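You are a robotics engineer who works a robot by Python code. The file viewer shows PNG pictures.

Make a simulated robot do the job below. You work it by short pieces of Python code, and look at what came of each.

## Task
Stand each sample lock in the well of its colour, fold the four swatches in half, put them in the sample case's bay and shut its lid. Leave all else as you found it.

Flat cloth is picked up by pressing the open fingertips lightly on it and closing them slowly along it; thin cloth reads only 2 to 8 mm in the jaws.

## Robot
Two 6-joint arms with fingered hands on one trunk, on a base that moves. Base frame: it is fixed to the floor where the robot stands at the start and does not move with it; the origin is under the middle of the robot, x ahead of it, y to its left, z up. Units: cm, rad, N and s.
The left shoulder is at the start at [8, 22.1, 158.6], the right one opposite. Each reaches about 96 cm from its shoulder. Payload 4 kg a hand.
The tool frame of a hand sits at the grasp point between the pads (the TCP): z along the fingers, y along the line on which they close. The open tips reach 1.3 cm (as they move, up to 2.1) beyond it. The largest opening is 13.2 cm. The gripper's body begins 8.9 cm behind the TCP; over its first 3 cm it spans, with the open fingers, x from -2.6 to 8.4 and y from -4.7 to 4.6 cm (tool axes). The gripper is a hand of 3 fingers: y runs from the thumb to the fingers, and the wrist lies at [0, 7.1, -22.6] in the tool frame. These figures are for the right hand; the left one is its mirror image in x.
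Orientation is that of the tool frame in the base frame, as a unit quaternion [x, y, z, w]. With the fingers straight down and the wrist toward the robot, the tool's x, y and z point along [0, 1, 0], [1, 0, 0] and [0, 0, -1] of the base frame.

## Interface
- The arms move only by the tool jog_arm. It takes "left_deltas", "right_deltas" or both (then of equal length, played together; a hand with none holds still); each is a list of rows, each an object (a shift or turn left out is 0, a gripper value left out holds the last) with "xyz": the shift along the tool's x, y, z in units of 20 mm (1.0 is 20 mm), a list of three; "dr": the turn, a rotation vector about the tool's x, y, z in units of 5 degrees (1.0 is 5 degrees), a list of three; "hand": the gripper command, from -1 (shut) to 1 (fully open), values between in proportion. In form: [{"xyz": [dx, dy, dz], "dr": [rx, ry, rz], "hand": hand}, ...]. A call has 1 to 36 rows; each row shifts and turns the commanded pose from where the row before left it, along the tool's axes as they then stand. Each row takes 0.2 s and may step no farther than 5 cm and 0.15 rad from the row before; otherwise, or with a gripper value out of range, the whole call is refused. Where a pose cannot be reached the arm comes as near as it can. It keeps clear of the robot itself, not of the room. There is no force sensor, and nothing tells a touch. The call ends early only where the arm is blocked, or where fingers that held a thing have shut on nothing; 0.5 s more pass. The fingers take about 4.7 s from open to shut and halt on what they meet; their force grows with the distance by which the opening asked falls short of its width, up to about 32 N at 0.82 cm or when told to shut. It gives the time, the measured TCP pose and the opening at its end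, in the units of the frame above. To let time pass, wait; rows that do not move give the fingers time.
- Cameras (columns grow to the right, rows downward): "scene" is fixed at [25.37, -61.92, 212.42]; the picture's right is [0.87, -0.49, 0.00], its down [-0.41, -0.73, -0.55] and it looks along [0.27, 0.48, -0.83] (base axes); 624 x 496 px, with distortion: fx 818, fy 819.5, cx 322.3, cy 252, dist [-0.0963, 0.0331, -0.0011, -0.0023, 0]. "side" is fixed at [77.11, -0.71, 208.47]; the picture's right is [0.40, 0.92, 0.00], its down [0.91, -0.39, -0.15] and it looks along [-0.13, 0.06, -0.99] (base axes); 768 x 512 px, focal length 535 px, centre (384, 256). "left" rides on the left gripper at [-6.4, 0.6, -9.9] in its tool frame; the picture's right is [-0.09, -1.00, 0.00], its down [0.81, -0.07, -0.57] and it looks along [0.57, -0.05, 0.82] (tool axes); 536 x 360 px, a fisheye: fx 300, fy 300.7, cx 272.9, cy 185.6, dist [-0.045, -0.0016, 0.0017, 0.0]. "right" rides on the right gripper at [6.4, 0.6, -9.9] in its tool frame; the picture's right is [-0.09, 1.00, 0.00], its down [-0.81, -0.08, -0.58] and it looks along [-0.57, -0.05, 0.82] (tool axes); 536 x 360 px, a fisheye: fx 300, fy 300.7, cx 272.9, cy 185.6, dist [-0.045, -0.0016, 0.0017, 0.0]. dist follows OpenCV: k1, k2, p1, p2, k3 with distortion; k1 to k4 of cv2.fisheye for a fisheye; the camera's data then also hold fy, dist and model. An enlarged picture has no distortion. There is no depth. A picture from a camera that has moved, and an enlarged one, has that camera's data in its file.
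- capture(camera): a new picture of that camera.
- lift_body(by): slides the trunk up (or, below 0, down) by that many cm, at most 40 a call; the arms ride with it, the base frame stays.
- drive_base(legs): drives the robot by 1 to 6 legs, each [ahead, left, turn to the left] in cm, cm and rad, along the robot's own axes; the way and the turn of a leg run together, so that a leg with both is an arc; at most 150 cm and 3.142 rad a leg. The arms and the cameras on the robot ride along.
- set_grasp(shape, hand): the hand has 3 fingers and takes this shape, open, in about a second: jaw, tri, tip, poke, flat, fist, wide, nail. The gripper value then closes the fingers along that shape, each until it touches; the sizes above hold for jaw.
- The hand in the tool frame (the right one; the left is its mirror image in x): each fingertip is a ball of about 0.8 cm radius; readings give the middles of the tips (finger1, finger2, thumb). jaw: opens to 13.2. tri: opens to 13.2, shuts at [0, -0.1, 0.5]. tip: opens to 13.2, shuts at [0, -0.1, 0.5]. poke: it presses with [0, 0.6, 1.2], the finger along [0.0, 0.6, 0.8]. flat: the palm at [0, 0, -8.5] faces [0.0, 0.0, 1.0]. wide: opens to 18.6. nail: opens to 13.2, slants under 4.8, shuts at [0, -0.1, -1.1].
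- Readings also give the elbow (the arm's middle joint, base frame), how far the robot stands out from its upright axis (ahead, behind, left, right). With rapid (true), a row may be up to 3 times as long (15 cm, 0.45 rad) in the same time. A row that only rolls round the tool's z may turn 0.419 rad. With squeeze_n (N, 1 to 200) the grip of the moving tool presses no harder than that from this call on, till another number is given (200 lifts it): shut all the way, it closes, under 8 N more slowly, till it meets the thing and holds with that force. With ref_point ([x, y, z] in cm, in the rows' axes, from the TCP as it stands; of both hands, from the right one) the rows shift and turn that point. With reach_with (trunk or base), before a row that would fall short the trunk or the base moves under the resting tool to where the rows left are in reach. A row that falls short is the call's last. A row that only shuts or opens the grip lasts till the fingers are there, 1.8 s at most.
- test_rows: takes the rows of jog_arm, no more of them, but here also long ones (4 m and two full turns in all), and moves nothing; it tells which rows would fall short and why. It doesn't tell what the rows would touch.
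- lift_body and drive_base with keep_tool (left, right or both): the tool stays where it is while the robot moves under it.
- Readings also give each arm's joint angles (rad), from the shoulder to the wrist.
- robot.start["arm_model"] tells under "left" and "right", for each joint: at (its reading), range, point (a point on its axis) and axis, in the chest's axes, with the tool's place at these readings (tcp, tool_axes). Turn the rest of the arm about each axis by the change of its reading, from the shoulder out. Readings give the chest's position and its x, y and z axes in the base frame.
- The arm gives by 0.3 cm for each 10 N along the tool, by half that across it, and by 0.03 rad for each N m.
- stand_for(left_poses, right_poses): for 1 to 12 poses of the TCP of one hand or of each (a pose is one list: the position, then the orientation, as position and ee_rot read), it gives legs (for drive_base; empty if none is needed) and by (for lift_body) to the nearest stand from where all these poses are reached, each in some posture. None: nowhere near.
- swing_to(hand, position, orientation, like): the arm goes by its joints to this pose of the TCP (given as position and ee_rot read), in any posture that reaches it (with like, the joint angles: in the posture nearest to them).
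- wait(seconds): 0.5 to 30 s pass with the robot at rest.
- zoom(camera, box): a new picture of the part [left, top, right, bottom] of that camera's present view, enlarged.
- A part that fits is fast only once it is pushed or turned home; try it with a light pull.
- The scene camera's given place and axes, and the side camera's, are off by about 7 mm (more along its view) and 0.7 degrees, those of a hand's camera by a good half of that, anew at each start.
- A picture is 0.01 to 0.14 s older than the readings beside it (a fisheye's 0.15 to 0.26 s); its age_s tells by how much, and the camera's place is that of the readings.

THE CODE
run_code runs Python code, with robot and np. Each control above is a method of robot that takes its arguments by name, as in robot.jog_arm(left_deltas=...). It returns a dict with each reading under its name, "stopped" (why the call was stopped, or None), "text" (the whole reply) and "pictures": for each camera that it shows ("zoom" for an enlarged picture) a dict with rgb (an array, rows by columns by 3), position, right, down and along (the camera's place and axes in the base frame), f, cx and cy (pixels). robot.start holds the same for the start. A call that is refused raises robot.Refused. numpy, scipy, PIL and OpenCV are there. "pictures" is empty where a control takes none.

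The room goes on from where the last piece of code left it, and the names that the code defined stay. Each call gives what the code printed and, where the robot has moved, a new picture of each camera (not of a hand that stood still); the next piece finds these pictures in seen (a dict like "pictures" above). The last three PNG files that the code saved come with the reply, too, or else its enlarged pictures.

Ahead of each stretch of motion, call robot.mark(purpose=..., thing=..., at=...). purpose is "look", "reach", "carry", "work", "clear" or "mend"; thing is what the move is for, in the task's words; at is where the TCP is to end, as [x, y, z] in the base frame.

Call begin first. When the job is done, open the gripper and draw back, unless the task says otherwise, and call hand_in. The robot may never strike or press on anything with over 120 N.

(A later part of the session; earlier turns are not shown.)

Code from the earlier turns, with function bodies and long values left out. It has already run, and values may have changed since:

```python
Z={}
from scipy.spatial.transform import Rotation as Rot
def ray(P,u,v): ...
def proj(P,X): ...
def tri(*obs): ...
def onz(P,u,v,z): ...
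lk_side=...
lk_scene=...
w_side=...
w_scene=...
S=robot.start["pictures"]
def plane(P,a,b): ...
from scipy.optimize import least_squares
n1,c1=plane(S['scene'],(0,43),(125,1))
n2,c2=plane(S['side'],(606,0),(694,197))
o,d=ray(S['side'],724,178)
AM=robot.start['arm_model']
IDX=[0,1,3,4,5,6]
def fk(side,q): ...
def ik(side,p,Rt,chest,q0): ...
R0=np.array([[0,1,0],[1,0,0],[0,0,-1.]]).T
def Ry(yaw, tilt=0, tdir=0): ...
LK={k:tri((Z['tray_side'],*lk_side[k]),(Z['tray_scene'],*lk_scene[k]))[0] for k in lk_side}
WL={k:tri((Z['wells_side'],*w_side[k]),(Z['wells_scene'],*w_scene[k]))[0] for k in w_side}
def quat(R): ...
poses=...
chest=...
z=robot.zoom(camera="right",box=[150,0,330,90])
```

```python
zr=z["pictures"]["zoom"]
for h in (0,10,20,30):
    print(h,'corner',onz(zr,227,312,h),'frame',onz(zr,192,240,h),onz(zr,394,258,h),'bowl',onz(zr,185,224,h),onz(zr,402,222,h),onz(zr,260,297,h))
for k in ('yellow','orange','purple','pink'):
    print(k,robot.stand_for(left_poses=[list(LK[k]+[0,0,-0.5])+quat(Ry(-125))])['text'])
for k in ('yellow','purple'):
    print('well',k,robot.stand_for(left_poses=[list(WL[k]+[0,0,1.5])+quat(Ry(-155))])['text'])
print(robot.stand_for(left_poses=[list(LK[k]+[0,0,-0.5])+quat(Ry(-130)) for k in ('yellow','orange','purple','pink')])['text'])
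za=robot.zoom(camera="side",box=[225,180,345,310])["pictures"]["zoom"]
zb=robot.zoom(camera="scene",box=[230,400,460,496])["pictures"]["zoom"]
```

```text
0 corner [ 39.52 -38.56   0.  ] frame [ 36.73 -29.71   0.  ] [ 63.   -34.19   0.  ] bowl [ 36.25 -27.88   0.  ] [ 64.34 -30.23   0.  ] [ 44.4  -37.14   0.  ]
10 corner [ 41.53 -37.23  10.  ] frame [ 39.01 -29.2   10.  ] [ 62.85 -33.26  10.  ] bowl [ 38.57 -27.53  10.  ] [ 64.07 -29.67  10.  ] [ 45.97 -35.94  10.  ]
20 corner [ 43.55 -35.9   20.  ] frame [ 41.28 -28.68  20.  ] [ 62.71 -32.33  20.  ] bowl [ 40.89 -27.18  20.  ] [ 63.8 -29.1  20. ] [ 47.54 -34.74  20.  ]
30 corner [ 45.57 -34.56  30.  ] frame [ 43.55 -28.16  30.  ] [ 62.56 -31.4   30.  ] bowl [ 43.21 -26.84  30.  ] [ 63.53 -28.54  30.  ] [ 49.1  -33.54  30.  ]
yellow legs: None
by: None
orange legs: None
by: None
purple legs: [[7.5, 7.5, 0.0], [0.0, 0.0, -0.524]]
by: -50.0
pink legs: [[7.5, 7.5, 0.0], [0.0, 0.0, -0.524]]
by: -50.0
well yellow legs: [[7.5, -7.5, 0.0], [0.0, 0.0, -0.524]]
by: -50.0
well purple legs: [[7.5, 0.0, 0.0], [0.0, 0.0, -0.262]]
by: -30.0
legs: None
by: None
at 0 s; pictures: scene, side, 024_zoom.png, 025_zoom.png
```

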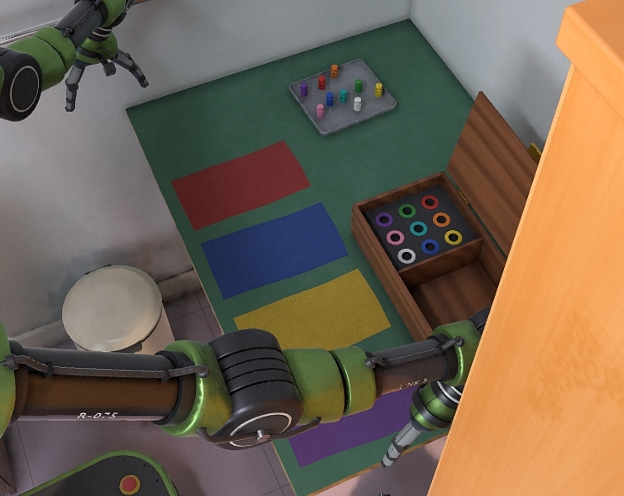

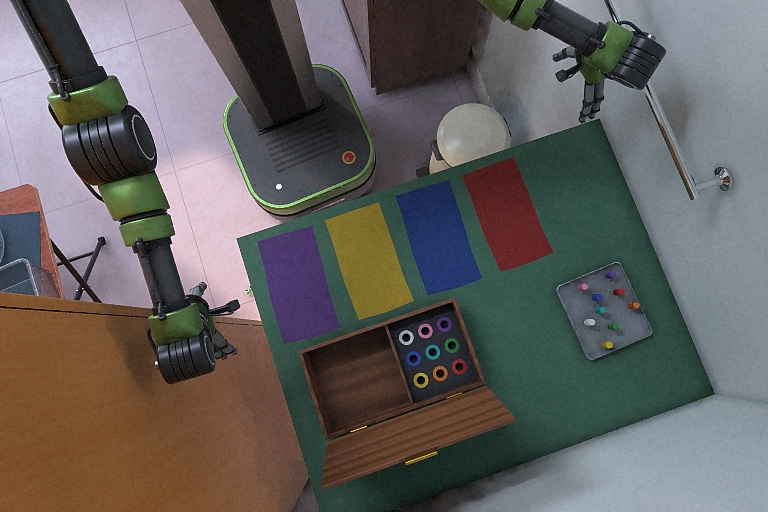

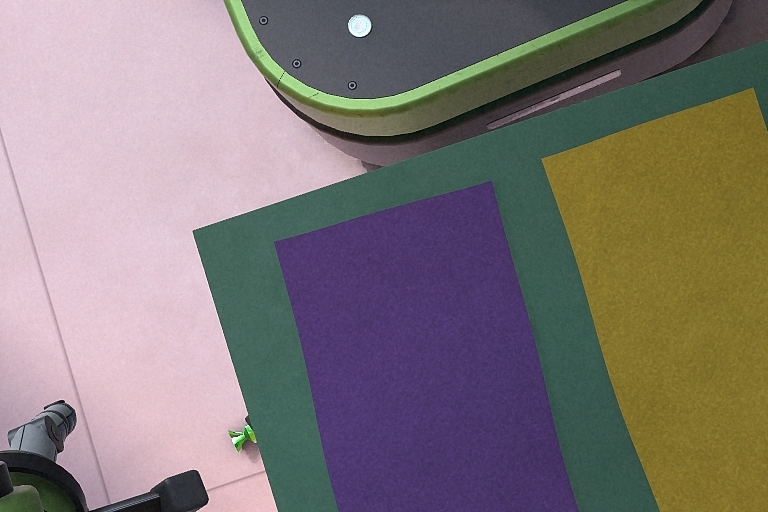

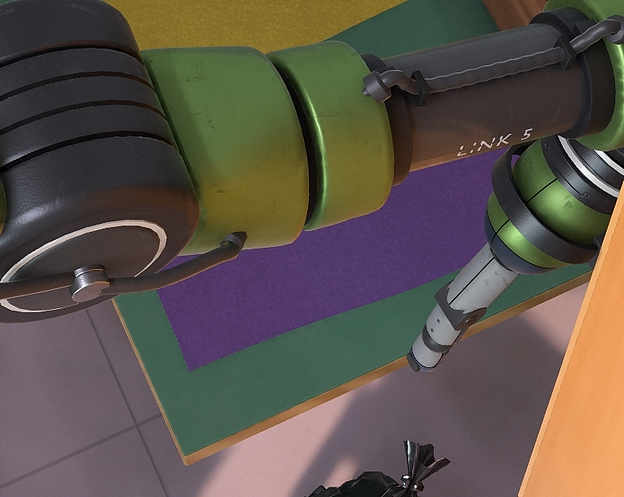

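```python
from scipy.spatial.transform import Slerp
from scipy.interpolate import CubicSpline, PchipInterpolator
for h in (0,15,30): print('bag from scene',h,onz(zb,420,470,h),onz(zb,365,473,h),onz(zb,310,495,h))
print('cab corner',onz(S['side'],378,93,0))
ST=dict(robot.start)
LOG=[]
def upd(r):
    global ST
    ST.update({k:v for k,v in r.items() if k!='pictures'});return r
def pose(side): return np.array(ST[side+'_position'],float),Rot.from_quat(ST[side+'_ee_rot']).as_matrix()
def g2h(g): return float(np.clip(2*g/13.2-1,-1,1))
def to_rows(p0,Rm0,Ps,Rs,Hs=None):
    rows=[];p=p0;R=Rm0
    for i,(P,Rn) in enumerate(zip(Ps,Rs)):
        row={'xyz':(R.T@(P-p)/2).tolist(),'dr':(Rot.from_matrix(R.T@Rn).as_rotvec(degrees=True)/5).tolist()}
        if Hs is not None and Hs[i] is not None: row['hand']=float(Hs[i])
        rows.append(row);p=P;R=Rn
    return rows
def path(p0,Rm0,wps,vmax=4.2,wmax=0.13,acc=1.4,n=None,vend=None):
    """smooth path through waypoints [(p,R),...]; gives row poses, eased at both ends"""
    P=np.array([p0]+[np.array(w[0],float) for w in wps]);RR=[Rm0]+[w[1] for w in wps]
    rv=[np.zeros(3)]
    Rr=Rot.from_matrix(np.array(RR))
    ang=np.array([(Rr[i+1]*Rr[i].inv()).magnitude() for i in range(len(wps))])
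    seg=np.maximum(np.maximum(np.linalg.norm(np.diff(P,axis=0),axis=1),ang*vmax/wmax),1e-3)
    s=np.r_[0,np.cumsum(seg)]
    sp=PchipInterpolator(s,P);sl=Slerp(s,Rr)
    u=np.linspace(0,s[-1],800);PP=sp(u);RRr=sl(u)
    dl=np.maximum(np.linalg.norm(np.diff(PP,axis=0),axis=1),(RRr[1:]*RRr[:-1].inv()).magnitude()*vmax/wmax)+1e-9
    L=np.r_[0,np.cumsum(dl)];Lm=(L[1:]+L[:-1])/2
    v=np.minimum(vmax,np.minimum(np.sqrt(2*acc*Lm),np.sqrt(2*(vend or acc)*(L[-1]-Lm))))
    t=np.r_[0,np.cumsum(dl/v)]
    N=max(int(np.ceil(t[-1])),n or 1)
    ui=np.clip(np.interp(np.arange(1,N+1)/N*t[-1],t,u),0,s[-1])
    return list(sp(ui)),list(sl(ui).as_matrix())
def sim(side,Ps,Rs,chest=None,q=None,show=True):
    chest=np.array(ST['chest position']) if chest is None else chest
    q=np.array(ST[side+'_joint angles']) if q is None else q
    C=np.array(ST['chest axes']).T
    out=[]
    for P,R in zip(Ps,Rs):
        q,e,mg=ik(side,C.T@(P-chest),C.T@R,np.zeros(3),q);pts=fk(side,q)[2]@C.T+chest
        out.append((e,mg,q,pts))
        if show: print(P,'e%.2f m%.2f'%(e,mg),q,'elb',pts[3],'wr',pts[5])
    return out
pL,RL=pose('left');pR,RR_=pose('right')
PL,RLs=path(pL,RL,[((46,50,100),Ry(-20)),((52,41,102),Ry(-75)),((58,39,103),Ry(-125))])
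PR,RRs=path(pR,RR_,[((45,-29,98),Ry(15)),((25,-34,95),Ry(55)),((8,-42,92),Ry(90))])
print(len(PL),len(PR))
o=sim('left',PL,RLs);o=sim('right',PR,RRs)
# pictures of the open fingertips for calibrating the hand camera
CAL=[]
for box in ([50,85,170,205],[385,135,485,235]):
    CAL.append((robot.zoom(camera="left",box=box)["pictures"]["zoom"],dict(ST)))
```

```text
bag from scene 0 [ 70.23 -15.59   0.  ] [ 65.46 -13.25   0.  ] [ 59.79 -12.46   0.  ]
bag from scene 15 [ 67.07 -18.86  15.  ] [ 62.63 -16.68  15.  ] [ 57.36 -15.96  15.  ]
bag from scene 30 [ 63.9  -22.14  30.  ] [ 59.8  -20.12  30.  ] [ 54.93 -19.45  30.  ]
cab corner [-14.56  36.27   0.  ]
20 17
[44.4  58.52 98.65] e0.00 m0.03 [ 0.7   0.56  0.    0.9  -0.48 -1.98 -0.8 ] elb [ 25.71  36.88 128.81] wr [ 51.47  58.39 121.21]
[44.71 56.41 98.97] e0.00 m0.00 [ 0.66  0.5   0.    1.   -0.5  -2.   -0.85] elb [ 24.92  35.13 127.56] wr [ 51.76  55.81 121.53]
[45.23 53.22 99.46] e0.58 m0.00 [ 0.6   0.43  0.    1.13 -0.53 -2.01 -0.92] elb [ 23.72  32.73 126.05] wr [ 51.98  51.88 121.73]
[45.89 50.34 99.93] e0.64 m0.00 [ 0.53  0.37  0.    1.23 -0.57 -2.01 -1.01] elb [ 22.7   30.72 125.  ] wr [ 52.28  48.07 122.21]
[ 46.59  48.48 100.3 ] e0.13 m0.00 [ 0.48  0.34  0.    1.29 -0.61 -2.01 -1.09] elb [ 22.37  29.54 124.57] wr [ 52.87  45.37 122.8 ]
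[ 47.33  46.82 100.63] e0.00 m0.02 [ 0.43  0.32  0.    1.33 -0.64 -1.98 -1.18] elb [ 22.    28.54 124.22] wr [ 53.24  42.93 123.19]
[ 48.11  45.35 100.92] e0.00 m0.06 [ 0.39  0.3   0.    1.37 -0.66 -1.95 -1.26] elb [ 21.64  27.68 123.92] wr [ 53.48  40.74 123.48]
[ 48.91  44.07 101.19] e0.00 m0.11 [ 0.35  0.29  0.    1.4  -0.68 -1.9  -1.34] elb [ 21.34  26.98 123.7 ] wr [ 53.65  38.82 123.75]
[ 49.73  42.98 101.44] e0.00 m0.16 [ 0.32  0.27  0.    1.42 -0.7  -1.85 -1.43] elb [ 21.09  26.4  123.53] wr [ 53.77  37.17 124.  ]
[ 50.56  42.08 101.66] e0.00 m0.21 [ 0.29  0.26  0.    1.44 -0.7  -1.8  -1.51] elb [ 20.88  25.94 123.4 ] wr [ 53.83  35.81 124.22]
[ 51.4   41.38 101.86] e0.00 m0.27 [ 0.27  0.26  0.    1.46 -0.71 -1.73 -1.6 ] elb [ 20.7   25.59 123.29] wr [ 53.85  34.74 124.42]
[ 52.24  40.87 102.05] e0.00 m0.34 [ 0.25  0.25  0.    1.47 -0.7  -1.67 -1.69] elb [ 20.54  25.34 123.22] wr [ 53.82  33.97 124.61]
[ 53.08  40.42 102.23] e0.00 m0.41 [ 0.24  0.25  0.    1.48 -0.69 -1.6  -1.78] elb [ 20.41  25.15 123.15] wr [ 53.78  33.38 124.79]
[ 53.94  40.01 102.4 ] e0.00 m0.47 [ 0.23  0.24  0.    1.49 -0.67 -1.53 -1.88] elb [ 20.3   25.01 123.1 ] wr [ 53.73  32.94 124.96]
[ 54.8   39.65 102.56] e0.00 m0.54 [ 0.23  0.24  0.    1.5  -0.64 -1.46 -1.98] elb [ 20.24  24.92 123.07] wr [ 53.7   32.66 125.12]
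[ 55.68  39.35 102.71] e0.00 m0.61 [ 0.23  0.24  0.    1.51 -0.61 -1.39 -2.08] elb [ 20.24  24.89 123.07] wr [ 53.71  32.56 125.27]
[ 56.57  39.14 102.83] e0.00 m0.68 [ 0.23  0.24  0.    1.51 -0.56 -1.33 -2.19] elb [ 20.3   24.93 123.1 ] wr [ 53.75  32.65 125.39]
[ 57.34  39.03 102.93] e0.00 m0.71 [ 0.23  0.24  0.    1.5  -0.51 -1.27 -2.29] elb [ 20.42  25.01 123.14] wr [ 53.83  32.89 125.49]
[ 57.82  39.   102.98] e0.00 m0.65 [ 0.24  0.25  0.    1.5  -0.48 -1.24 -2.35] elb [ 20.53  25.09 123.19] wr [ 53.91  33.11 125.54]
[ 58.  39. 103.] e0.00 m0.62 [ 0.24  0.25  0.    1.5  -0.47 -1.23 -2.38] elb [ 20.58  25.13 123.21] wr [ 53.94  33.2  125.56]
[ 59.96 -30.36  98.61] e0.38 m0.00 [ 0.14  0.74  0.    0.57 -0.11 -2.01 -0.16] elb [ 35.81 -25.93 133.47] wr [ 67.53 -30.31 120.86]
[ 57.84 -29.97  98.58] e1.79 m0.00 [ 0.13  0.73  0.    0.54 -0.13 -2.01 -0.19] elb [ 35.69 -25.77 133.31] wr [ 67.05 -29.93 119.75]
[ 54.39 -29.48  98.49] e3.96 m0.00 [ 0.13  0.74  0.    0.48 -0.16 -2.01 -0.25] elb [ 35.75 -25.58 133.34] wr [ 66.27 -29.42 117.93]
[ 50.29 -29.14  98.31] e6.33 m0.00 [ 0.12  0.76  0.    0.37 -0.2  -2.01 -0.3 ] elb [ 36.34 -25.46 134.  ] wr [ 65.37 -28.92 115.84]
[ 46.19 -29.01  98.07] e8.51 m0.00 [ 0.11  0.78  0.    0.25 -0.24 -2.01 -0.35] elb [ 36.91 -25.35 134.66] wr [ 64.11 -28.42 113.79]
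[ 42.28 -29.14  97.78] e10.31 m0.00 [ 0.1   0.84  0.    0.03 -0.3  -1.91 -0.4 ] elb [ 38.36 -25.27 136.51] wr [ 62.13 -27.76 111.75]
[ 38.56 -29.72  97.33] e12.10 m0.00 [ 0.1   0.8   0.    0.03 -0.38 -1.91 -0.51] elb [ 37.34 -25.15 135.16] wr [ 59.99 -27.5  109.35]
[ 34.92 -30.65  96.76] e13.75 m0.00 [ 0.11  0.75  0.    0.03 -0.46 -1.88 -0.61] elb [ 36.17 -25.26 133.77] wr [ 57.53 -27.67 106.9 ]
[ 31.33 -31.81  96.12] e15.28 m0.00 [ 0.13  0.7   0.    0.03 -0.54 -1.84 -0.7 ] elb [ 34.83 -25.54 132.37] wr [ 54.78 -28.11 104.45]
[ 27.76 -33.06  95.47] e16.72 m0.00 [ 0.15  0.65  0.    0.03 -0.62 -1.8  -0.79] elb [ 33.34 -25.9  130.98] wr [ 51.74 -28.67 102.03]
[ 24.18 -34.28  94.87] e18.11 m0.00 [ 0.17  0.59  0.    0.03 -0.7  -1.74 -0.87] elb [ 31.69 -26.21 129.59] wr [ 48.42 -29.12  99.66]
[ 20.6  -35.64  94.27] e19.39 m0.00 [ 0.2   0.53  0.    0.03 -0.79 -1.67 -0.93] elb [ 29.87 -26.6  128.25] wr [ 44.76 -29.67  97.38]
[ 17.04 -37.21  93.65] e20.53 m0.00 [ 0.25  0.47  0.    0.03 -0.9  -1.6  -0.99] elb [ 27.83 -27.13 126.96] wr [ 40.74 -30.41  95.23]
[ 13.51 -38.97  93.02] e21.50 m0.00 [ 0.31  0.41  0.    0.03 -1.03 -1.51 -1.02] elb [ 25.53 -27.75 125.73] wr [ 36.28 -31.22  93.23]
[ 10.52 -40.57  92.47] e22.17 m0.00 [ 0.36  0.34  0.    0.03 -1.17 -1.44 -0.99] elb [ 23.14 -27.73 124.56] wr [ 31.64 -30.9   91.36]
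[  8.69 -41.6   92.13] e22.48 m0.00 [ 0.26  0.24  0.    0.03 -1.31 -1.46 -0.76] elb [ 20.09 -25.3  123.06] wr [ 25.46 -26.72  89.1 ]
[  8. -42.  92.] e22.52 m0.00 [-0.06  0.09  0.    0.03 -1.3  -1.53 -0.35] elb [ 15.27 -21.65 121.63] wr [ 15.89 -21.61  87.22]
at 0 s; pictures: 027_zoom.png, 028_zoom.png
```

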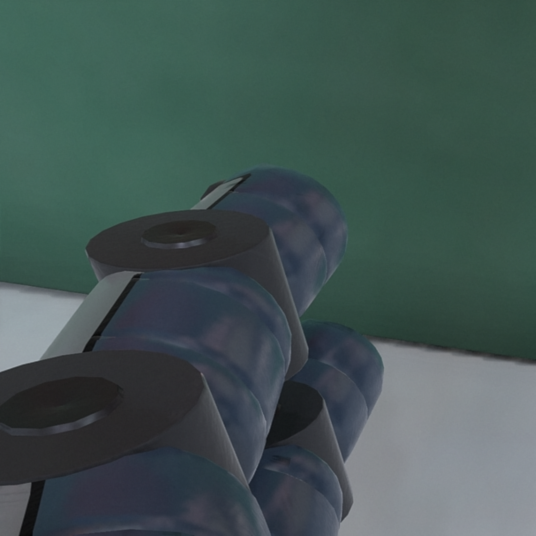

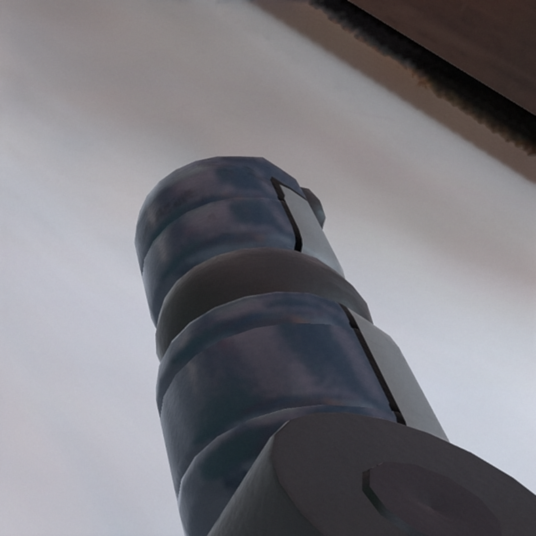

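```python
def iks(side,p,R,chest=None,n=12,seed=0):
    chest=np.array(ST['chest position']) if chest is None else np.array(chest,float)
    rng=np.random.default_rng(seed);sol=[]
    for i in range(n):
        q0=np.array([rng.uniform(-1,1),rng.uniform(-.5,1),0,rng.uniform(1,2),rng.uniform(-2,2),rng.uniform(-1.8,1.8),rng.uniform(-2.8,2.8)])
        q,e,mg=ik(side,np.array(p,float),R,chest,q0)
        if e<0.05 and not any(np.abs(q-s[0]).max()<0.05 for s in sol): sol.append((q,mg))
    return sol
def jpath(side,qs,n):
    chest=np.array(ST['chest position']);C=np.array(ST['chest axes']).T
    qs=np.array(qs);sp=PchipInterpolator(np.linspace(0,1,len(qs)),qs)
    Q=[sp(u) for u in np.linspace(0,1,30)[1:]]
    W=[]
    for q in Q:
        P,R,pts=fk(side,q);W.append((C@P+chest,C@R))
    return W
for p in ((10,-38,96),(14,-36,100)):
    print(p,iks('right',p,Ry(80)))
qR=np.array(ST['right_joint angles'])
qf=iks('right',(10,-38,96),Ry(80))
qf=min(qf,key=lambda s:np.abs(s[0]-qR).sum())[0]
qm=(qR+qf)/2;qm[0]=0.12
W=jpath('right',[qR,qm,qf],30)
PR,RRs=path(pR,RR_,W,vmax=4.6,wmax=0.14)
o=sim('right',PR,RRs)
for P,R in zip(PR,RRs): print('fing',P+R@[0,8,0],'thumb',P+R@[0,-8,0],'cam',P+R@[8.4,0,-10])
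```

```text
(10, -38, 96) [(array([ 1.24, -0.77,  0.  ,  2.14,  2.69,  0.79,  0.73]), np.float64(0.1761112786390382)), (array([ 1.24, -0.77,  0.  ,  2.14, -0.46, -0.79, -2.41]), np.float64(0.38519679511738747))]
(14, -36, 100) [(array([ 0.78, -0.78,  0.  ,  2.26,  2.51,  1.13,  1.14]), np.float64(0.30108738146262803)), (array([ 0.78, -0.78,  0.  ,  2.26, -0.63, -1.13, -2.  ]), np.float64(0.3009178511218229))]
[ 60.6  -30.35  98.24] e0.00 m0.02 [ 0.14  0.73  0.    0.58 -0.1  -1.99 -0.17] elb [ 35.65 -25.95 133.29] wr [ 67.44 -30.39 120.87]
[ 60.2  -29.87  97.24] e0.00 m0.03 [ 0.14  0.68  0.    0.66 -0.11 -1.98 -0.23] elb [ 34.2  -25.7  131.76] wr [ 66.27 -30.11 120.09]
[ 59.6  -29.09  95.47] e0.00 m0.08 [ 0.13  0.62  0.    0.72 -0.13 -1.93 -0.33] elb [ 32.53 -25.36 130.18] wr [ 64.63 -29.64 118.56]
[ 58.58 -28.16  93.47] e0.00 m0.14 [ 0.13  0.54  0.    0.8  -0.15 -1.86 -0.44] elb [ 30.25 -24.96 128.33] wr [ 62.4  -29.11 116.78]
[ 57.28 -27.29  91.72] e0.00 m0.21 [ 0.13  0.46  0.    0.88 -0.17 -1.8  -0.56] elb [ 27.82 -24.58 126.65] wr [ 60.01 -28.63 115.17]
[ 55.73 -26.5   90.25] e0.00 m0.27 [ 0.12  0.38  0.    0.96 -0.18 -1.73 -0.68] elb [ 25.26 -24.22 125.17] wr [ 57.48 -28.2  113.76]
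[ 53.93 -25.79  89.03] e0.00 m0.34 [ 0.12  0.3   0.    1.05 -0.2  -1.67 -0.8 ] elb [ 22.6  -23.87 123.91] wr [ 54.85 -27.8  112.57]
[ 51.93 -25.17  88.05] e0.00 m0.40 [ 0.12  0.22  0.    1.13 -0.22 -1.61 -0.92] elb [ 19.85 -23.52 122.86] wr [ 52.13 -27.43 111.59]
[ 49.75 -24.65  87.32] e0.00 m0.47 [ 0.12  0.14  0.    1.21 -0.24 -1.54 -1.04] elb [ 17.05 -23.18 122.04] wr [ 49.35 -27.07 110.83]
[ 47.43 -24.24  86.81] e0.00 m0.53 [ 0.12  0.07  0.    1.29 -0.26 -1.48 -1.15] elb [ 14.2  -22.83 121.44] wr [ 46.53 -26.72 110.3 ]
[ 45.01 -23.96  86.52] e0.00 m0.59 [ 0.12 -0.01  0.    1.37 -0.28 -1.41 -1.27] elb [ 11.33 -22.49 121.07] wr [ 43.68 -26.39 110.  ]
[ 42.17 -24.35  86.45] e0.00 m0.66 [ 0.14 -0.1   0.    1.45 -0.3  -1.34 -1.4 ] elb [  8.1  -22.1  120.92] wr [ 40.4  -26.57 109.92]
[ 38.43 -26.58  86.74] e0.00 m0.75 [ 0.21 -0.2   0.    1.56 -0.32 -1.26 -1.56] elb [  4.2  -21.26 121.12] wr [ 36.1  -28.17 110.21]
[ 34.91 -29.3   87.32] e0.00 m0.82 [ 0.32 -0.29  0.    1.65 -0.34 -1.18 -1.7 ] elb [  1.14 -19.83 121.62] wr [ 32.18 -30.02 110.79]
[ 31.36 -31.93  88.1 ] e0.00 m0.78 [ 0.44 -0.37  0.    1.74 -0.36 -1.12 -1.82] elb [ -1.2  -17.8  122.31] wr [ 28.44 -31.59 111.55]
[ 27.66 -34.27  89.07] e0.00 m0.70 [ 0.57 -0.45  0.    1.81 -0.38 -1.06 -1.93] elb [ -2.84 -15.2  123.18] wr [ 24.77 -32.74 112.48]
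[ 23.77 -36.16  90.24] e0.00 m0.63 [ 0.71 -0.52  0.    1.89 -0.4  -1.   -2.04] elb [ -3.71 -12.11 124.2 ] wr [ 21.22 -33.33 113.57]
[ 19.72 -37.5   91.62] e0.00 m0.56 [ 0.85 -0.59  0.    1.96 -0.42 -0.94 -2.15] elb [ -3.69  -8.68 125.38] wr [ 17.84 -33.35 114.82]
[ 15.64 -38.2   93.22] e0.00 m0.49 [ 1.01 -0.66  0.    2.03 -0.43 -0.88 -2.26] elb [ -2.73  -5.09 126.73] wr [ 14.77 -32.79 116.22]
[ 12.46 -38.3   94.64] e0.00 m0.43 [ 1.13 -0.72  0.    2.09 -0.44 -0.83 -2.34] elb [ -1.29  -2.32 127.89] wr [ 12.67 -31.99 117.43]
[ 10.53 -38.15  95.61] e0.00 m0.40 [ 1.21 -0.75  0.    2.13 -0.45 -0.81 -2.39] elb [ -0.12  -0.7  128.66] wr [ 11.53 -31.36 118.24]
[  9.8  -38.05  96.  ] e0.00 m0.39 [ 1.24 -0.77  0.    2.14 -0.46 -0.79 -2.41] elb [  0.43  -0.06 128.98] wr [ 11.1  -31.07 118.55]
fing [ 68.6  -30.16  98.33] thumb [ 52.6  -30.53  98.16] cam [ 60.31 -22.04 108.32]
fing [ 68.17 -29.28  97.61] thumb [ 52.23 -30.45  96.88] cam [ 59.14 -21.83 107.48]
fing [ 67.46 -27.82  96.24] thumb [ 51.74 -30.36  94.71] cam [ 57.37 -21.56 105.91]
fing [ 66.19 -26.03  94.73] thumb [ 50.97 -30.29  92.2 ] cam [ 54.93 -21.39 104.02]
fing [ 64.5  -24.31  93.47] thumb [ 50.07 -30.27  89.98] cam [ 52.3  -21.4  102.26]
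fing [ 62.42 -22.7   92.43] thumb [ 49.03 -30.29  88.07] cam [ 49.56 -21.59 100.66]
fing [ 59.99 -21.23  91.58] thumb [ 47.87 -30.34  86.47] cam [ 46.73 -21.94  99.22]
fing [ 57.24 -19.92  90.92] thumb [ 46.62 -30.43  85.19] cam [ 43.88 -22.44  97.97]
fing [ 54.22 -18.78  90.4 ] thumb [ 45.28 -30.53  84.23] cam [ 41.04 -23.08  96.93]
fing [ 50.97 -17.83  90.03] thumb [ 43.88 -30.65  83.59] cam [ 38.26 -23.84  96.1 ]
fing [ 47.57 -17.12  89.78] thumb [ 42.45 -30.8   83.26] cam [ 35.57 -24.72  95.52]
fing [ 43.71 -17.18  89.65] thumb [ 40.63 -31.52  83.25] cam [ 32.62 -26.2   95.17]
fing [ 39.08 -19.18  89.72] thumb [ 37.78 -33.98  83.77] cam [ 28.84 -29.15  95.23]
fing [ 35.13 -21.76  89.98] thumb [ 34.69 -36.84  84.65] cam [ 25.29 -32.    95.73]
fing [ 31.42 -24.27  90.4 ] thumb [ 31.31 -39.59  85.79] cam [ 21.72 -34.41  96.55]
fing [ 27.73 -26.5   90.98] thumb [ 27.59 -42.04  87.15] cam [ 18.02 -36.29  97.65]
fing [ 24.   -28.3   91.73] thumb [ 23.53 -44.01  88.74] cam [ 14.21 -37.55  99.03]
fing [ 20.21 -29.59  92.68] thumb [ 19.22 -45.41  90.55] cam [ 10.36 -38.13 100.7 ]
fing [ 16.46 -30.27  93.84] thumb [ 14.81 -46.13  92.59] cam [  6.6  -38.   102.64]
fing [ 13.58 -30.38  94.92] thumb [ 11.33 -46.21  94.37] cam [  3.8  -37.41 104.38]
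fing [ 11.85 -30.26  95.68] thumb [  9.22 -46.04  95.54] cam [  2.17 -36.85 105.56]
fing [ 11.19 -30.17  95.99] thumb [  8.41 -45.93  96.01] cam [  1.56 -36.58 106.03]
at 0 s; pictures: none, as the robot has not moved
```

```python
print('side table',onz(S['side'],33,185,72),onz(S['side'],62,296,72),onz(S['side'],100,240,0))
sol=iks('right',(15,-52,92),Ry(55));print(sol)
qf=min(sol,key=lambda s:np.abs(s[0]-qR).sum())[0]
qm=(qR+qf)/2;qm[0]=0.22;qm[1]=0.08;qm[3]=1.35
W=jpath('right',[qR,qm,qf],30)
PR,RRs=path(pR,RR_,W,vmax=4.6,wmax=0.14)
o=sim('right',PR,RRs)
for P,R in list(zip(PR,RRs))[::2]: print('fing',P+R@[0,8,0],'thumb',P+R@[0,-8,0],'cam',P+R@[8.4,0,-10])
PL,RLs=path(pL,RL,[((46.5,53,98.8),Ry(-14)),((49,47,99.3),Ry(-35)),((55,41,100.5),Ry(-80)),((60,39,101),Ry(-125))],wmax=0.14,n=len(PR))
PR,RRs=path(pR,RR_,W,vmax=4.6,wmax=0.14,n=len(PL))
o=sim('left',PL,RLs,show=False);print([(round(a[0],2),round(a[1],2)) for a in o])
n=len(PL)
rl=to_rows(pL,RL,PL,RLs,[g2h(3.6)]*n);rr=to_rows(pR,RR_,PR,RRs)
print(robot.test_rows(left_deltas=rl,right_deltas=rr)['text'])
```

```text
side table [  4.58 -69.95  72.  ] [ 35.43 -72.19  72.  ] [ -1.7  -89.08  -0.  ]
[(array([ 1.15, -0.29,  0.  ,  1.77, -0.65, -1.16, -1.94]), np.float64(0.7207258553732225)), (array([ 1.15, -0.29,  0.  ,  1.77,  2.49,  1.16,  1.2 ]), np.float64(0.3712770441958151))]
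[ 60.5  -30.48  98.21] e0.00 m0.01 [ 0.14  0.73  0.    0.59 -0.11 -2.   -0.17] elb [ 35.45 -25.96 133.08] wr [ 67.31 -30.45 120.85]
[ 59.86 -30.35  97.07] e0.00 m0.02 [ 0.14  0.66  0.    0.69 -0.13 -1.98 -0.23] elb [ 33.67 -25.75 131.26] wr [ 65.84 -30.33 119.94]
[ 58.83 -30.2   95.14] e0.00 m0.07 [ 0.14  0.58  0.    0.78 -0.16 -1.94 -0.33] elb [ 31.36 -25.48 129.23] wr [ 63.64 -30.18 118.28]
[ 57.2  -30.14  93.13] e0.00 m0.13 [ 0.15  0.47  0.    0.9  -0.19 -1.87 -0.46] elb [ 28.22 -25.16 126.95] wr [ 60.64 -30.1  116.52]
[ 55.28 -30.23  91.59] e0.00 m0.20 [ 0.16  0.37  0.    1.02 -0.24 -1.81 -0.59] elb [ 24.96 -24.84 125.07] wr [ 57.48 -30.13 115.13]
[ 53.17 -30.47  90.51] e0.00 m0.26 [ 0.17  0.28  0.    1.12 -0.28 -1.75 -0.72] elb [ 21.72 -24.51 123.59] wr [ 54.3  -30.26 114.12]
[ 50.93 -30.88  89.81] e0.00 m0.33 [ 0.19  0.19  0.    1.23 -0.32 -1.68 -0.86] elb [ 18.59 -24.14 122.5 ] wr [ 51.18 -30.46 113.45]
[ 48.66 -31.45  89.44] e0.00 m0.39 [ 0.21  0.11  0.    1.32 -0.36 -1.62 -0.99] elb [ 15.67 -23.73 121.75] wr [ 48.23 -30.71 113.06]
[ 46.07 -32.74  89.32] e0.00 m0.46 [ 0.25  0.03  0.    1.41 -0.41 -1.54 -1.14] elb [ 12.76 -23.29 121.24] wr [ 45.12 -31.5  112.9 ]
[ 42.82 -35.8   89.43] e0.00 m0.53 [ 0.34 -0.04  0.    1.49 -0.45 -1.47 -1.29] elb [ 10.08 -22.81 120.99] wr [ 41.68 -33.82 112.96]
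[ 39.66 -38.96  89.65] e0.00 m0.59 [ 0.43 -0.09  0.    1.55 -0.48 -1.42 -1.4 ] elb [  8.21 -22.18 120.92] wr [ 38.63 -36.25 113.12]
[ 36.35 -41.95  89.93] e0.00 m0.63 [ 0.54 -0.14  0.    1.59 -0.51 -1.37 -1.49] elb [  6.82 -21.38 120.95] wr [ 35.66 -38.54 113.32]
[ 32.82 -44.67  90.25] e0.00 m0.68 [ 0.64 -0.17  0.    1.64 -0.54 -1.33 -1.58] elb [  5.8  -20.43 121.02] wr [ 32.66 -40.6  113.54]
[ 29.07 -47.06  90.61] e0.00 m0.72 [ 0.75 -0.21  0.    1.67 -0.57 -1.29 -1.67] elb [  5.12 -19.37 121.13] wr [ 29.62 -42.39 113.78]
[ 25.09 -49.06  90.98] e0.00 m0.76 [ 0.87 -0.23  0.    1.7  -0.59 -1.25 -1.75] elb [  4.74 -18.24 121.26] wr [ 26.51 -43.89 114.01]
[ 20.98 -50.61  91.38] e0.00 m0.79 [ 0.98 -0.26  0.    1.73 -0.62 -1.21 -1.83] elb [  4.67 -17.11 121.4 ] wr [ 23.41 -45.07 114.24]
[ 17.66 -51.51  91.71] e0.00 m0.80 [ 1.07 -0.28  0.    1.75 -0.63 -1.18 -1.89] elb [  4.81 -16.25 121.51] wr [ 20.98 -45.78 114.4 ]
[ 15.59 -51.92  91.91] e0.00 m0.74 [ 1.13 -0.29  0.    1.76 -0.65 -1.17 -1.92] elb [  4.98 -15.75 121.58] wr [ 19.49 -46.14 114.5 ]
[ 14.79 -52.05  92.  ] e0.00 m0.72 [ 1.15 -0.29  0.    1.77 -0.65 -1.16 -1.94] elb [  5.05 -15.55 121.61] wr [ 18.91 -46.25 114.54]
fing [ 68.5  -30.3   98.31] thumb [ 52.5  -30.65  98.12] cam [ 60.2  -22.14 108.26]
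fing [ 66.68 -28.92  95.94] thumb [ 50.97 -31.48  94.33] cam [ 56.5  -22.41 105.36]
fing [ 62.46 -27.14  93.31] thumb [ 48.1  -33.31  89.88] cam [ 50.07 -23.71 101.64]
fing [ 56.92 -26.07  92.06] thumb [ 44.94 -35.68  87.57] cam [ 43.45 -26.01  99.35]
fing [ 50.48 -26.46  91.56] thumb [ 41.65 -39.02  87.07] cam [ 37.15 -29.7   98.36]
fing [ 43.37 -32.1   91.44] thumb [ 35.94 -45.81  87.87] cam [ 30.48 -36.3   98.56]
fing [ 36.58 -37.71  91.49] thumb [ 29.06 -51.62  89.02] cam [ 23.98 -41.5   99.33]
fing [ 29.17 -42.2   91.65] thumb [ 21.02 -55.91  90.32] cam [ 16.94 -45.12 100.4 ]
fing [ 22.11 -44.86  91.87] thumb [ 13.22 -58.16  91.54] cam [ 10.42 -46.9  101.55]
fing [ 19.38 -45.5   91.98] thumb [ 10.2  -58.61  92.02] cam [  7.94 -47.23 102.01]
[(np.float64(0.0), np.float64(0.04)), (np.float64(0.0), np.float64(0.02)), (np.float64(0.0), np.float64(0.02)), (np.float64(0.0), np.float64(0.03)), (np.float64(0.0), np.float64(0.05)), (np.float64(0.0), np.float64(0.08)), (np.float64(0.0), np.float64(0.13)), (np.float64(0.0), np.float64(0.18)), (np.float64(0.0), np.float64(0.24)), (np.float64(0.0), np.float64(0.3)), (np.float64(0.0), np.float64(0.37)), (np.float64(0.0), np.float64(0.44)), (np.float64(0.0), np.float64(0.51)), (np.float64(0.0), np.float64(0.59)), (np.float64(0.0), np.float64(0.66)), (np.float64(0.0), np.float64(0.74)), (np.float64(0.0), np.float64(0.77)), (np.float64(0.0), np.float64(0.7)), (np.float64(0.0), np.float64(0.67))]
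every row is in reach
left fingertips at the last pose, as now bent (base frame): [[54.6, 33.5, 100.6], [56.6, 32.1, 100.6], [64.2, 45.0, 100.7]]
right fingertips at the last pose, as now bent (base frame): [[17.8, -45.3, 91.5], [19.8, -46.7, 91.5], [10.3, -58.2, 91.6]]
at 0 s; pictures: scene, side
```

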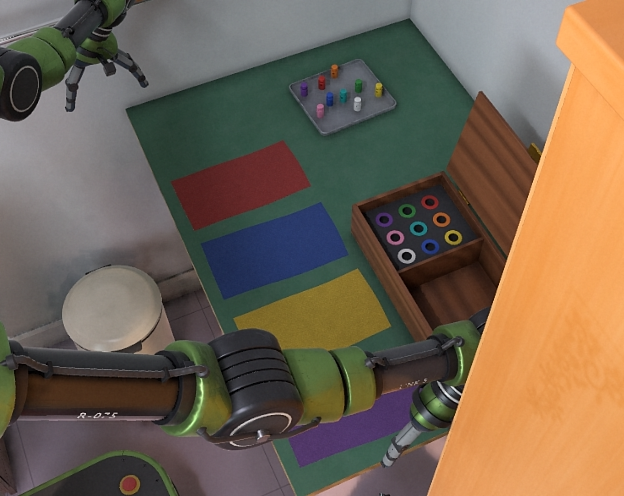

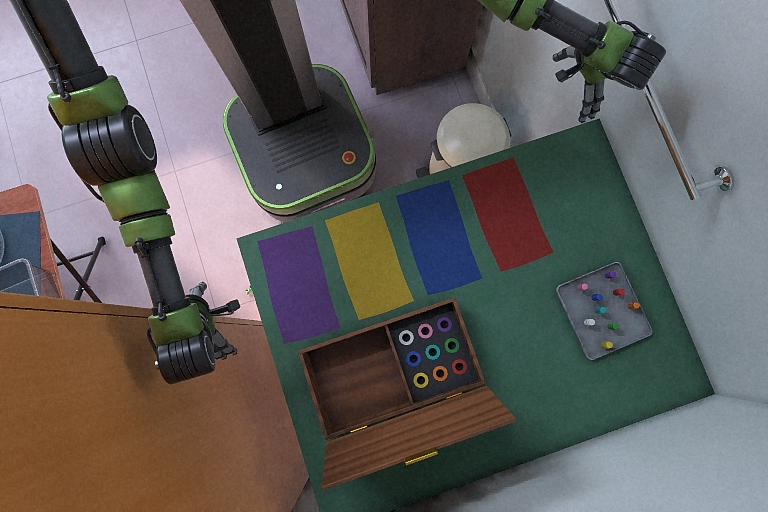

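```python
PL,RLs=path(pL,RL,[((46.5,53,98.6),Ry(-14)),((49,48.5,98.2),Ry(-35)),((54,46,97),Ry(-78)),((59,46,96),Ry(-115))],wmax=0.14,n=len(PR))
assert len(PL)==len(PR)
o=sim('left',PL,RLs,show=False);print(max(a[0] for a in o),min(a[1] for a in o))
rl=to_rows(pL,RL,PL,RLs,[g2h(3.6)]*len(PL))
robot.mark(purpose="reach",thing="sample locks",at=[59,46,96])
r=upd(robot.jog_arm(left_deltas=rl,right_deltas=rr));print(r['text'])
```

```text
1.3129082753474284e-10 0.017305166588400756
clock: 5.0
left_position: [58.9, 45.84, 96.09]
left_ee_rot: [0.976, -0.216, 0.001, 0.001]
left_finger_gap: 3.73
left_shape: jaw
left_fingertips: [[-1.18, 2.57, 0.42], [1.2, 2.56, 0.48], [-0.03, -2.71, 0.37]]
left_joint angles: [0.349, 0.365, 0.0, 1.136, -0.555, -1.04, -2.18]
left_elbow: [23.9, 27.9, 124.9]
right_position: [14.56, -52.07, 92.04]
right_ee_rot: [0.301, 0.954, 0.001, -0.001]
right_finger_gap: 13.19
right_shape: jaw
right_fingertips: [[1.16, 7.41, 0.45], [-1.26, 7.39, 0.48], [-0.03, -7.51, 0.37]]
right_joint angles: [1.166, -0.295, 0.0, 1.772, -0.639, -1.15, -1.955]
right_elbow: [5.1, -15.4, 121.6]
left joints allow a turn about the tool's z of: [0.524, -1.396]
right joints allow a turn about the tool's z of: [1.396, -0.698]
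trunk travel left (down, up): [-83.9, 0.1]
robot x, y, heading: [0.16, 0.07, -0.001]
stands out: [63.0, 29.0, 52.0, 60.0]
chest position: [0.27, 0.04, 158.6]
chest axes: [[1.0, 0.0, -0.0017], [0.0, 1.0, -0.0002], [0.0017, 0.0002, 1.0]]
at 5 s; pictures: scene, right, left, side
```

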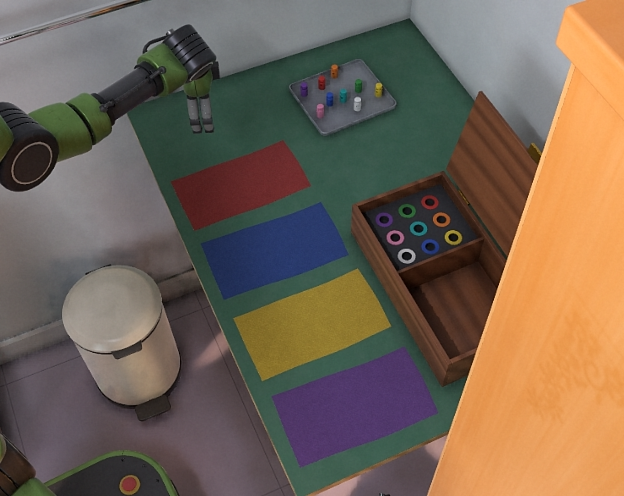

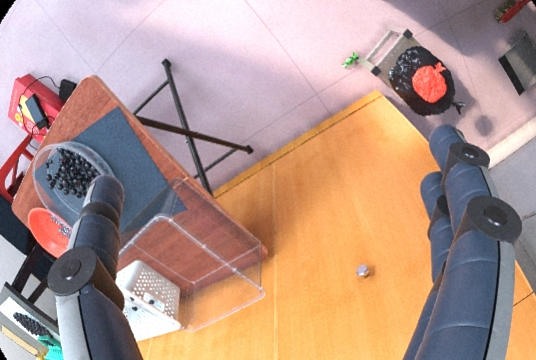

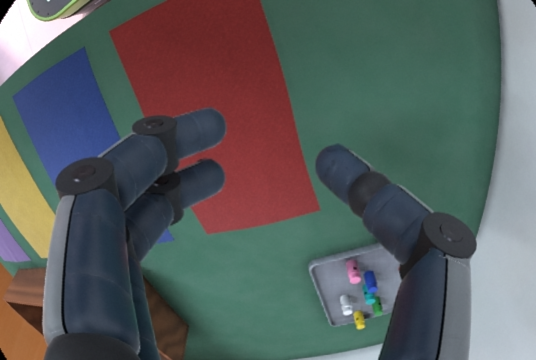

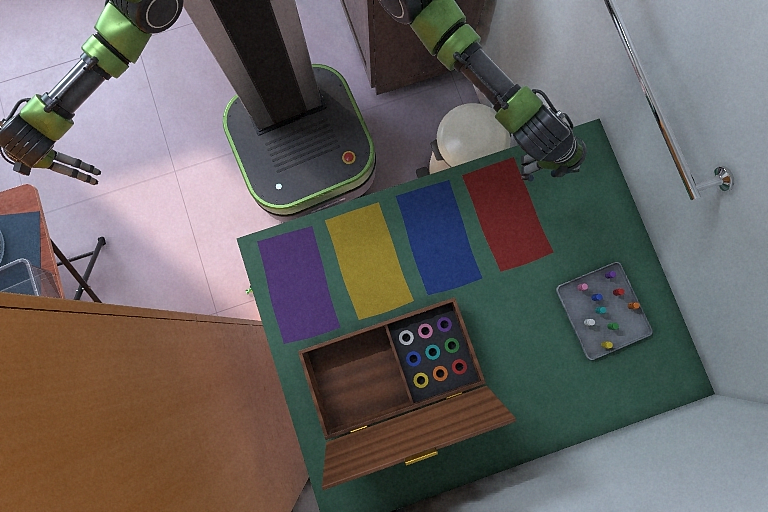

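```python
V1={k:v for k,v in r['pictures'].items()};V1st=dict(ST)
zr2=robot.zoom(camera="right",box=[330,0,536,150])["pictures"]["zoom"]
zl=robot.zoom(camera="left",box=[40,80,490,360])["pictures"]["zoom"]
for p in [(365,60),(390,30),(407,34),(420,45),(452,90),(500,55),(525,35),(520,95),(505,10)]:
    print(p,onz(V1['right'],*p,0),onz(V1['right'],*p,10))
print('pedal',onz(V1['scene'],140,420,3),onz(V1['scene'],170,410,3),onz(V1['scene'],180,365,0),onz(V1['scene'],125,405,0))
def toolpt(P,st,u,v,x,side='left'):
    p=np.array(st[side+'_position']);R=Rot.from_quat(st[side+'_ee_rot']).as_matrix()
    o,d=ray(P,u,v);o=R.T@(o-p);d=R.T@d
    return o+d*(x-o[0])/d[0]
for n,uv,x in [('f1 dip',(155,125),-2.2),('f1 pip',(85,174),-2.3),('th dip',(372,183),-0.9),('th pip',(448,235),-1.2),('f1tip',(207,127),-1.2),('f2tip',(208,175),1.2),('thtip',(334,163),0)]:
    print(n,toolpt(V1['left'],ST,*uv,x))
```

```text
Traceback (most recent call last):
  File "code13", line 6, in <module>
    print(p,onz(V1['right'],*p,0),onz(V1['right'],*p,10))
                ~~^^^^^^^^^
KeyError: 'right'
at 5 s; pictures: 033_zoom.png, 034_zoom.png
```

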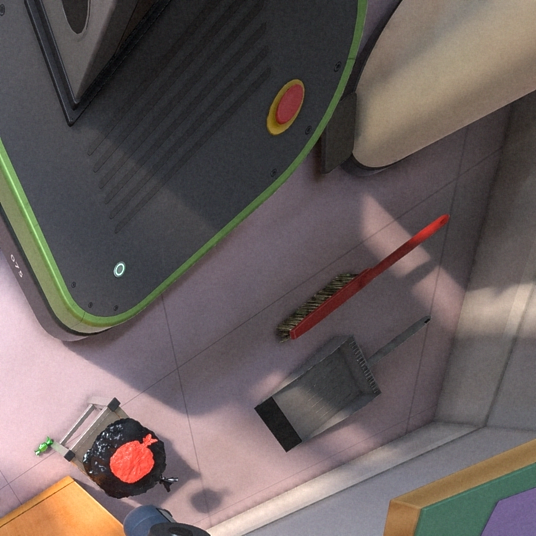

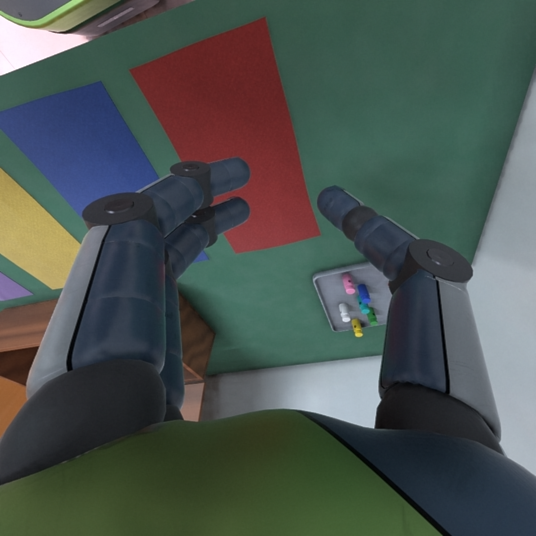

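```python
V1=dict(seen)
for n,p in dict(cart1=(115,400),cart2=(95,400),cart3=(50,443),bag1=(135,420),bag2=(165,450),brush1=(280,337),brush2=(345,273),brush3=(446,216),pan1=(255,408),pan2=(290,450),pan3=(345,335),pedal=(322,175),pedal2=(322,130),basefr=(70,340)).items():
    print(n,onz(zr2,*p,0),onz(zr2,*p,8))
print('pedal',onz(V1['scene'],140,420,3),onz(V1['scene'],170,410,3),onz(V1['scene'],180,365,0),onz(V1['scene'],125,405,0))
def toolpt(P,st,u,v,x,side='left'):
    p=np.array(st[side+'_position']);R=Rot.from_quat(st[side+'_ee_rot']).as_matrix()
    o,d=ray(P,u,v);o=R.T@(o-p);d=R.T@d
    return o+d*(x-o[0])/d[0]
for n,uv,x in [('f1 dip',(155,125),-2.2),('f1 pip',(85,174),-2.3),('th dip',(372,183),-0.9),('th pip',(448,235),-1.2),('f1tip',(207,127),-1.2),('f2tip',(208,175),1.2),('thtip',(334,163),0)]:
    print(n,toolpt(V1['left'],ST,*uv,x))
zf=robot.zoom(camera="left",box=[170,90,370,220])["pictures"]["zoom"]
zt1=robot.zoom(camera="left",box=[300,235,400,340])["pictures"]["zoom"]
Z['sw_scene2']=robot.zoom(camera="scene",box=[220,250,500,480])["pictures"]["zoom"]
```

```text
cart1 [ 44.43 -14.33   0.  ] [ 41.7  -16.97   8.  ]
cart2 [ 40.21 -19.3    0.  ] [ 37.81 -21.55   8.  ]
cart3 [ 42.01 -37.06   0.  ] [ 39.48 -37.91   8.  ]
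bag1 [ 54.35 -11.48   0.  ] [ 50.85 -14.34   8.  ]
bag2 [70.74 -6.76  0.  ] [65.95 -9.99  8.  ]
brush1 [60.54 28.74  0.  ] [56.55 22.73  8.  ]
brush2 [56.26 43.53  0.  ] [52.61 36.36  8.  ]
brush3 [59.89 62.55  0.  ] [55.95 53.89  8.  ]
pan1 [76.57 20.11  0.  ] [71.33 14.77  8.  ]
pan2 [99.8  27.49  0.  ] [92.73 21.57  8.  ]
pan3 [72.27 43.26  0.  ] [67.36 36.11  8.  ]
pedal [32.79 39.82 -0.  ] [30.97 32.94  8.  ]
pedal2 [25.39 40.18  0.  ] [24.16 33.26  8.  ]
basefr [ 21.45 -18.41   0.  ] [ 20.52 -20.72   8.  ]
pedal [23.37 35.91  3.  ] [31.74 34.62  3.  ] [39.92 47.31  0.  ] [21.37 43.48  0.  ]
f1 dip [-2.2  4.4 -0.6]
f1 pip [-2.3   5.36 -4.1 ]
th dip [-0.9  -3.64 -1.29]
th pip [-1.2  -5.45 -4.32]
f1tip [-1.2   2.89  1.6 ]
f2tip [1.2  2.86 1.51]
thtip [ 0.   -2.83  1.49]
at 5 s; pictures: 035_zoom.png, 036_zoom.png, 037_zoom.png
```

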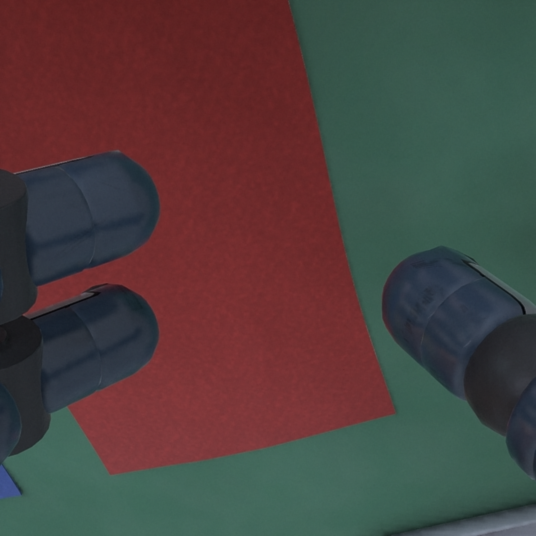

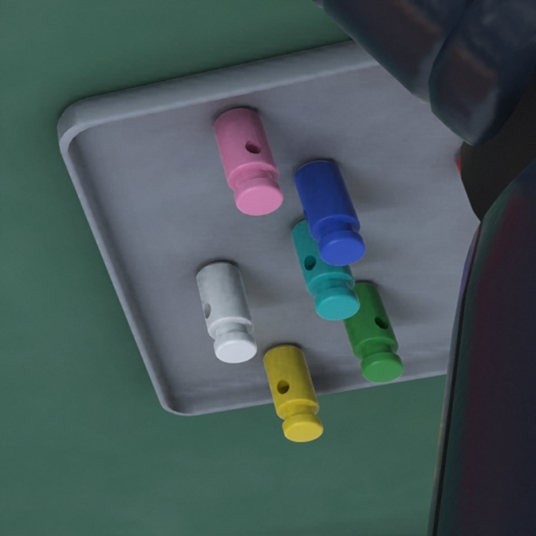

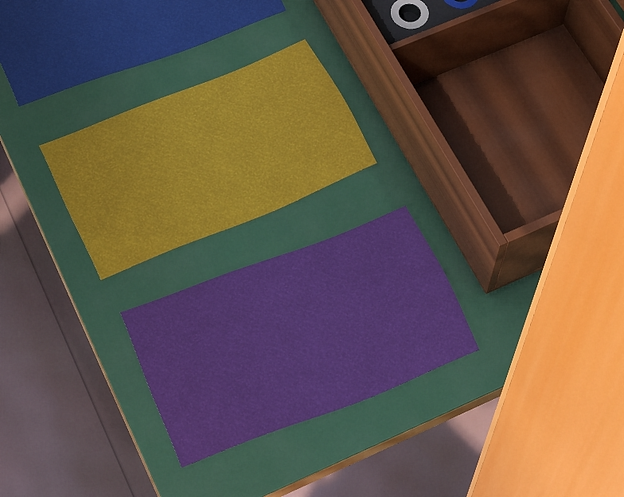

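```python
def basedist(pose,pt,hx=29,hy=23.5,r=10):
    c,s=np.cos(pose[2]),np.sin(pose[2]);d=np.array(pt)-pose[:2];l=np.abs([c*d[0]+s*d[1],-s*d[0]+c*d[1]])-[hx-r,hy-r]
    return np.linalg.norm(np.maximum(l,0))+min(max(l),0)-r
OBS=dict(cart=(42,-15),handle=(37,-22),bag=(51,-13),ped1=(23,35),ped2=(32,34.3),brush=(57,24),cab=(-14,35))
def arc(p0,leg,u):
    th=leg[2]*u
    V=np.eye(2) if abs(th)<1e-6 else np.array([[np.sin(th),-(1-np.cos(th))],[1-np.cos(th),np.sin(th)]])/th
    c,s=np.cos(p0[2]),np.sin(p0[2])
    return np.r_[p0[:2]+np.array([[c,-s],[s,c]])@V@np.array(leg[:2])*u,p0[2]+th]
def legto(goal):
    p0=np.array(ST['robot x, y, heading'],float)
    return least_squares(lambda l:arc(p0,l,1)-goal,np.array(goal)-p0).x,p0
goal=np.array([17,7.5,-0.42]);leg,p0=legto(goal);print(leg)
print({k:round(min(basedist(arc(p0,leg,u),v) for u in np.linspace(0,1,20)),1) for k,v in OBS.items()})
def ikw(side,p,R,base,cz,q0):
    C=Rot.from_euler('z',base[2]).as_matrix()
    q,e,mg=ik(side,C.T@(np.array(p,float)-[base[0],base[1],cz]),C.T@R,np.zeros(3),q0)
    return q,e,mg,fk(side,q)[2]@C.T+[base[0],base[1],cz]
pL,RL=pose('left')
for cz in (150,140,130,124):
    q,e,mg,pts=ikw('left',pL,RL,p0,cz,ST['left_joint angles']);print(cz,q,round(e,2),round(mg,2),pts[3])
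for k in LK:
    print(k,[ (y,round(ikw('left',LK[k]+[0,0,-0.5],Ry(y),goal,124,[0.7,.7,0,1.1,-.5,-1.4,-2.3])[2],2)) for y in (-140,-130,-120,-110,-100,-90)])
for k in WL:
    print('well',k,[ (y,round(ikw('left',WL[k]+[0,0,1.5],Ry(y),goal,124,[0,.5,0,1.6,-.5,-1.6,-2.3])[2],2)) for y in (-175,-165,-155,-145,-135,-125,-115)])
```

```text
[15.03 10.86 -0.42]
{'cart': np.float64(3.0), 'handle': np.float64(2.5), 'bag': np.float64(10.4), 'ped1': np.float64(4.1), 'ped2': np.float64(7.1), 'brush': np.float64(10.9), 'cab': np.float64(4.6)}
150 [ 0.35  0.36  0.    1.38 -0.5  -1.25 -2.32] 0.0 0.69 [ 23.6   27.79 116.38]
140 [ 0.35  0.42  0.    1.6  -0.47 -1.49 -2.44] 0.0 0.52 [ 25.32  28.41 107.36]
130 [ 0.35  0.54  0.    1.72 -0.48 -1.71 -2.56] 0.0 0.3 [28.82 29.67 99.8 ]
124 [ 0.35  0.63  0.    1.76 -0.49 -1.83 -2.62] 0.0 0.18 [31.45 30.63 96.1 ]
purple [(-140, np.float64(0.05)), (-130, np.float64(0.23)), (-120, np.float64(0.4)), (-110, np.float64(0.55)), (-100, np.float64(0.48)), (-90, np.float64(0.4))]
pink [(-140, np.float64(0.16)), (-130, np.float64(0.33)), (-120, np.float64(0.49)), (-110, np.float64(0.45)), (-100, np.float64(0.37)), (-90, np.float64(0.29))]
red [(-140, np.float64(0.1)), (-130, np.float64(0.29)), (-120, np.float64(0.47)), (-110, np.float64(0.61)), (-100, np.float64(0.54)), (-90, np.float64(0.47))]
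blue [(-140, np.float64(0.16)), (-130, np.float64(0.34)), (-120, np.float64(0.51)), (-110, np.float64(0.52)), (-100, np.float64(0.45)), (-90, np.float64(0.37))]
orange [(-140, np.float64(0.12)), (-130, np.float64(0.33)), (-120, np.float64(0.52)), (-110, np.float64(0.71)), (-100, np.float64(0.66)), (-90, np.float64(0.59))]
teal [(-140, np.float64(0.2)), (-130, np.float64(0.38)), (-120, np.float64(0.56)), (-110, np.float64(0.56)), (-100, np.float64(0.49)), (-90, np.float64(0.41))]
white [(-140, np.float64(0.27)), (-130, np.float64(0.45)), (-120, np.float64(0.61)), (-110, np.float64(0.54)), (-100, np.float64(0.46)), (-90, np.float64(0.38))]
green [(-140, np.float64(0.24)), (-130, np.float64(0.43)), (-120, np.float64(0.62)), (-110, np.float64(0.68)), (-100, np.float64(0.61)), (-90, np.float64(0.54))]
yellow [(-140, np.float64(0.33)), (-130, np.float64(0.53)), (-120, np.float64(0.72)), (-110, np.float64(0.69)), (-100, np.float64(0.56)), (-90, np.float64(0.33))]
well white [(-175, np.float64(0.3)), (-165, np.float64(0.31)), (-155, np.float64(0.24)), (-145, np.float64(0.17)), (-135, np.float64(0.09)), (-125, np.float64(0.01)), (-115, np.float64(0.0))]
well pink [(-175, np.float64(0.22)), (-165, np.float64(0.32)), (-155, np.float64(0.26)), (-145, np.float64(0.19)), (-135, np.float64(0.12)), (-125, np.float64(0.03)), (-115, np.float64(0.0))]
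well purple [(-175, np.float64(0.14)), (-165, np.float64(0.29)), (-155, np.float64(0.28)), (-145, np.float64(0.22)), (-135, np.float64(0.15)), (-125, np.float64(0.07)), (-115, np.float64(0.0))]
well blue [(-175, np.float64(0.29)), (-165, np.float64(0.38)), (-155, np.float64(0.32)), (-145, np.float64(0.25)), (-135, np.float64(0.17)), (-125, np.float64(0.09)), (-115, np.float64(0.0))]
well teal [(-175, np.float64(0.22)), (-165, np.float64(0.37)), (-155, np.float64(0.33)), (-145, np.float64(0.27)), (-135, np.float64(0.19)), (-125, np.float64(0.11)), (-115, np.float64(0.02))]
well green [(-175, np.float64(0.14)), (-165, np.float64(0.29)), (-155, np.float64(0.35)), (-145, np.float64(0.29)), (-135, np.float64(0.22)), (-125, np.float64(0.14)), (-115, np.float64(0.05))]
well yellow [(-175, np.float64(0.29)), (-165, np.float64(0.45)), (-155, np.float64(0.41)), (-145, np.float64(0.34)), (-135, np.float64(0.26)), (-125, np.float64(0.18)), (-115, np.float64(0.1))]
well orange [(-175, np.float64(0.22)), (-165, np.float64(0.38)), (-155, np.float64(0.42)), (-145, np.float64(0.35)), (-135, np.float64(0.28)), (-125, np.float64(0.2)), (-115, np.float64(0.11))]
well red [(-175, np.float64(0.14)), (-165, np.float64(0.3)), (-155, np.float64(0.43)), (-145, np.float64(0.37)), (-135, np.float64(0.3)), (-125, np.float64(0.22)), (-115, np.float64(0.14))]
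at 5 s; pictures: none, as the robot has not moved
```

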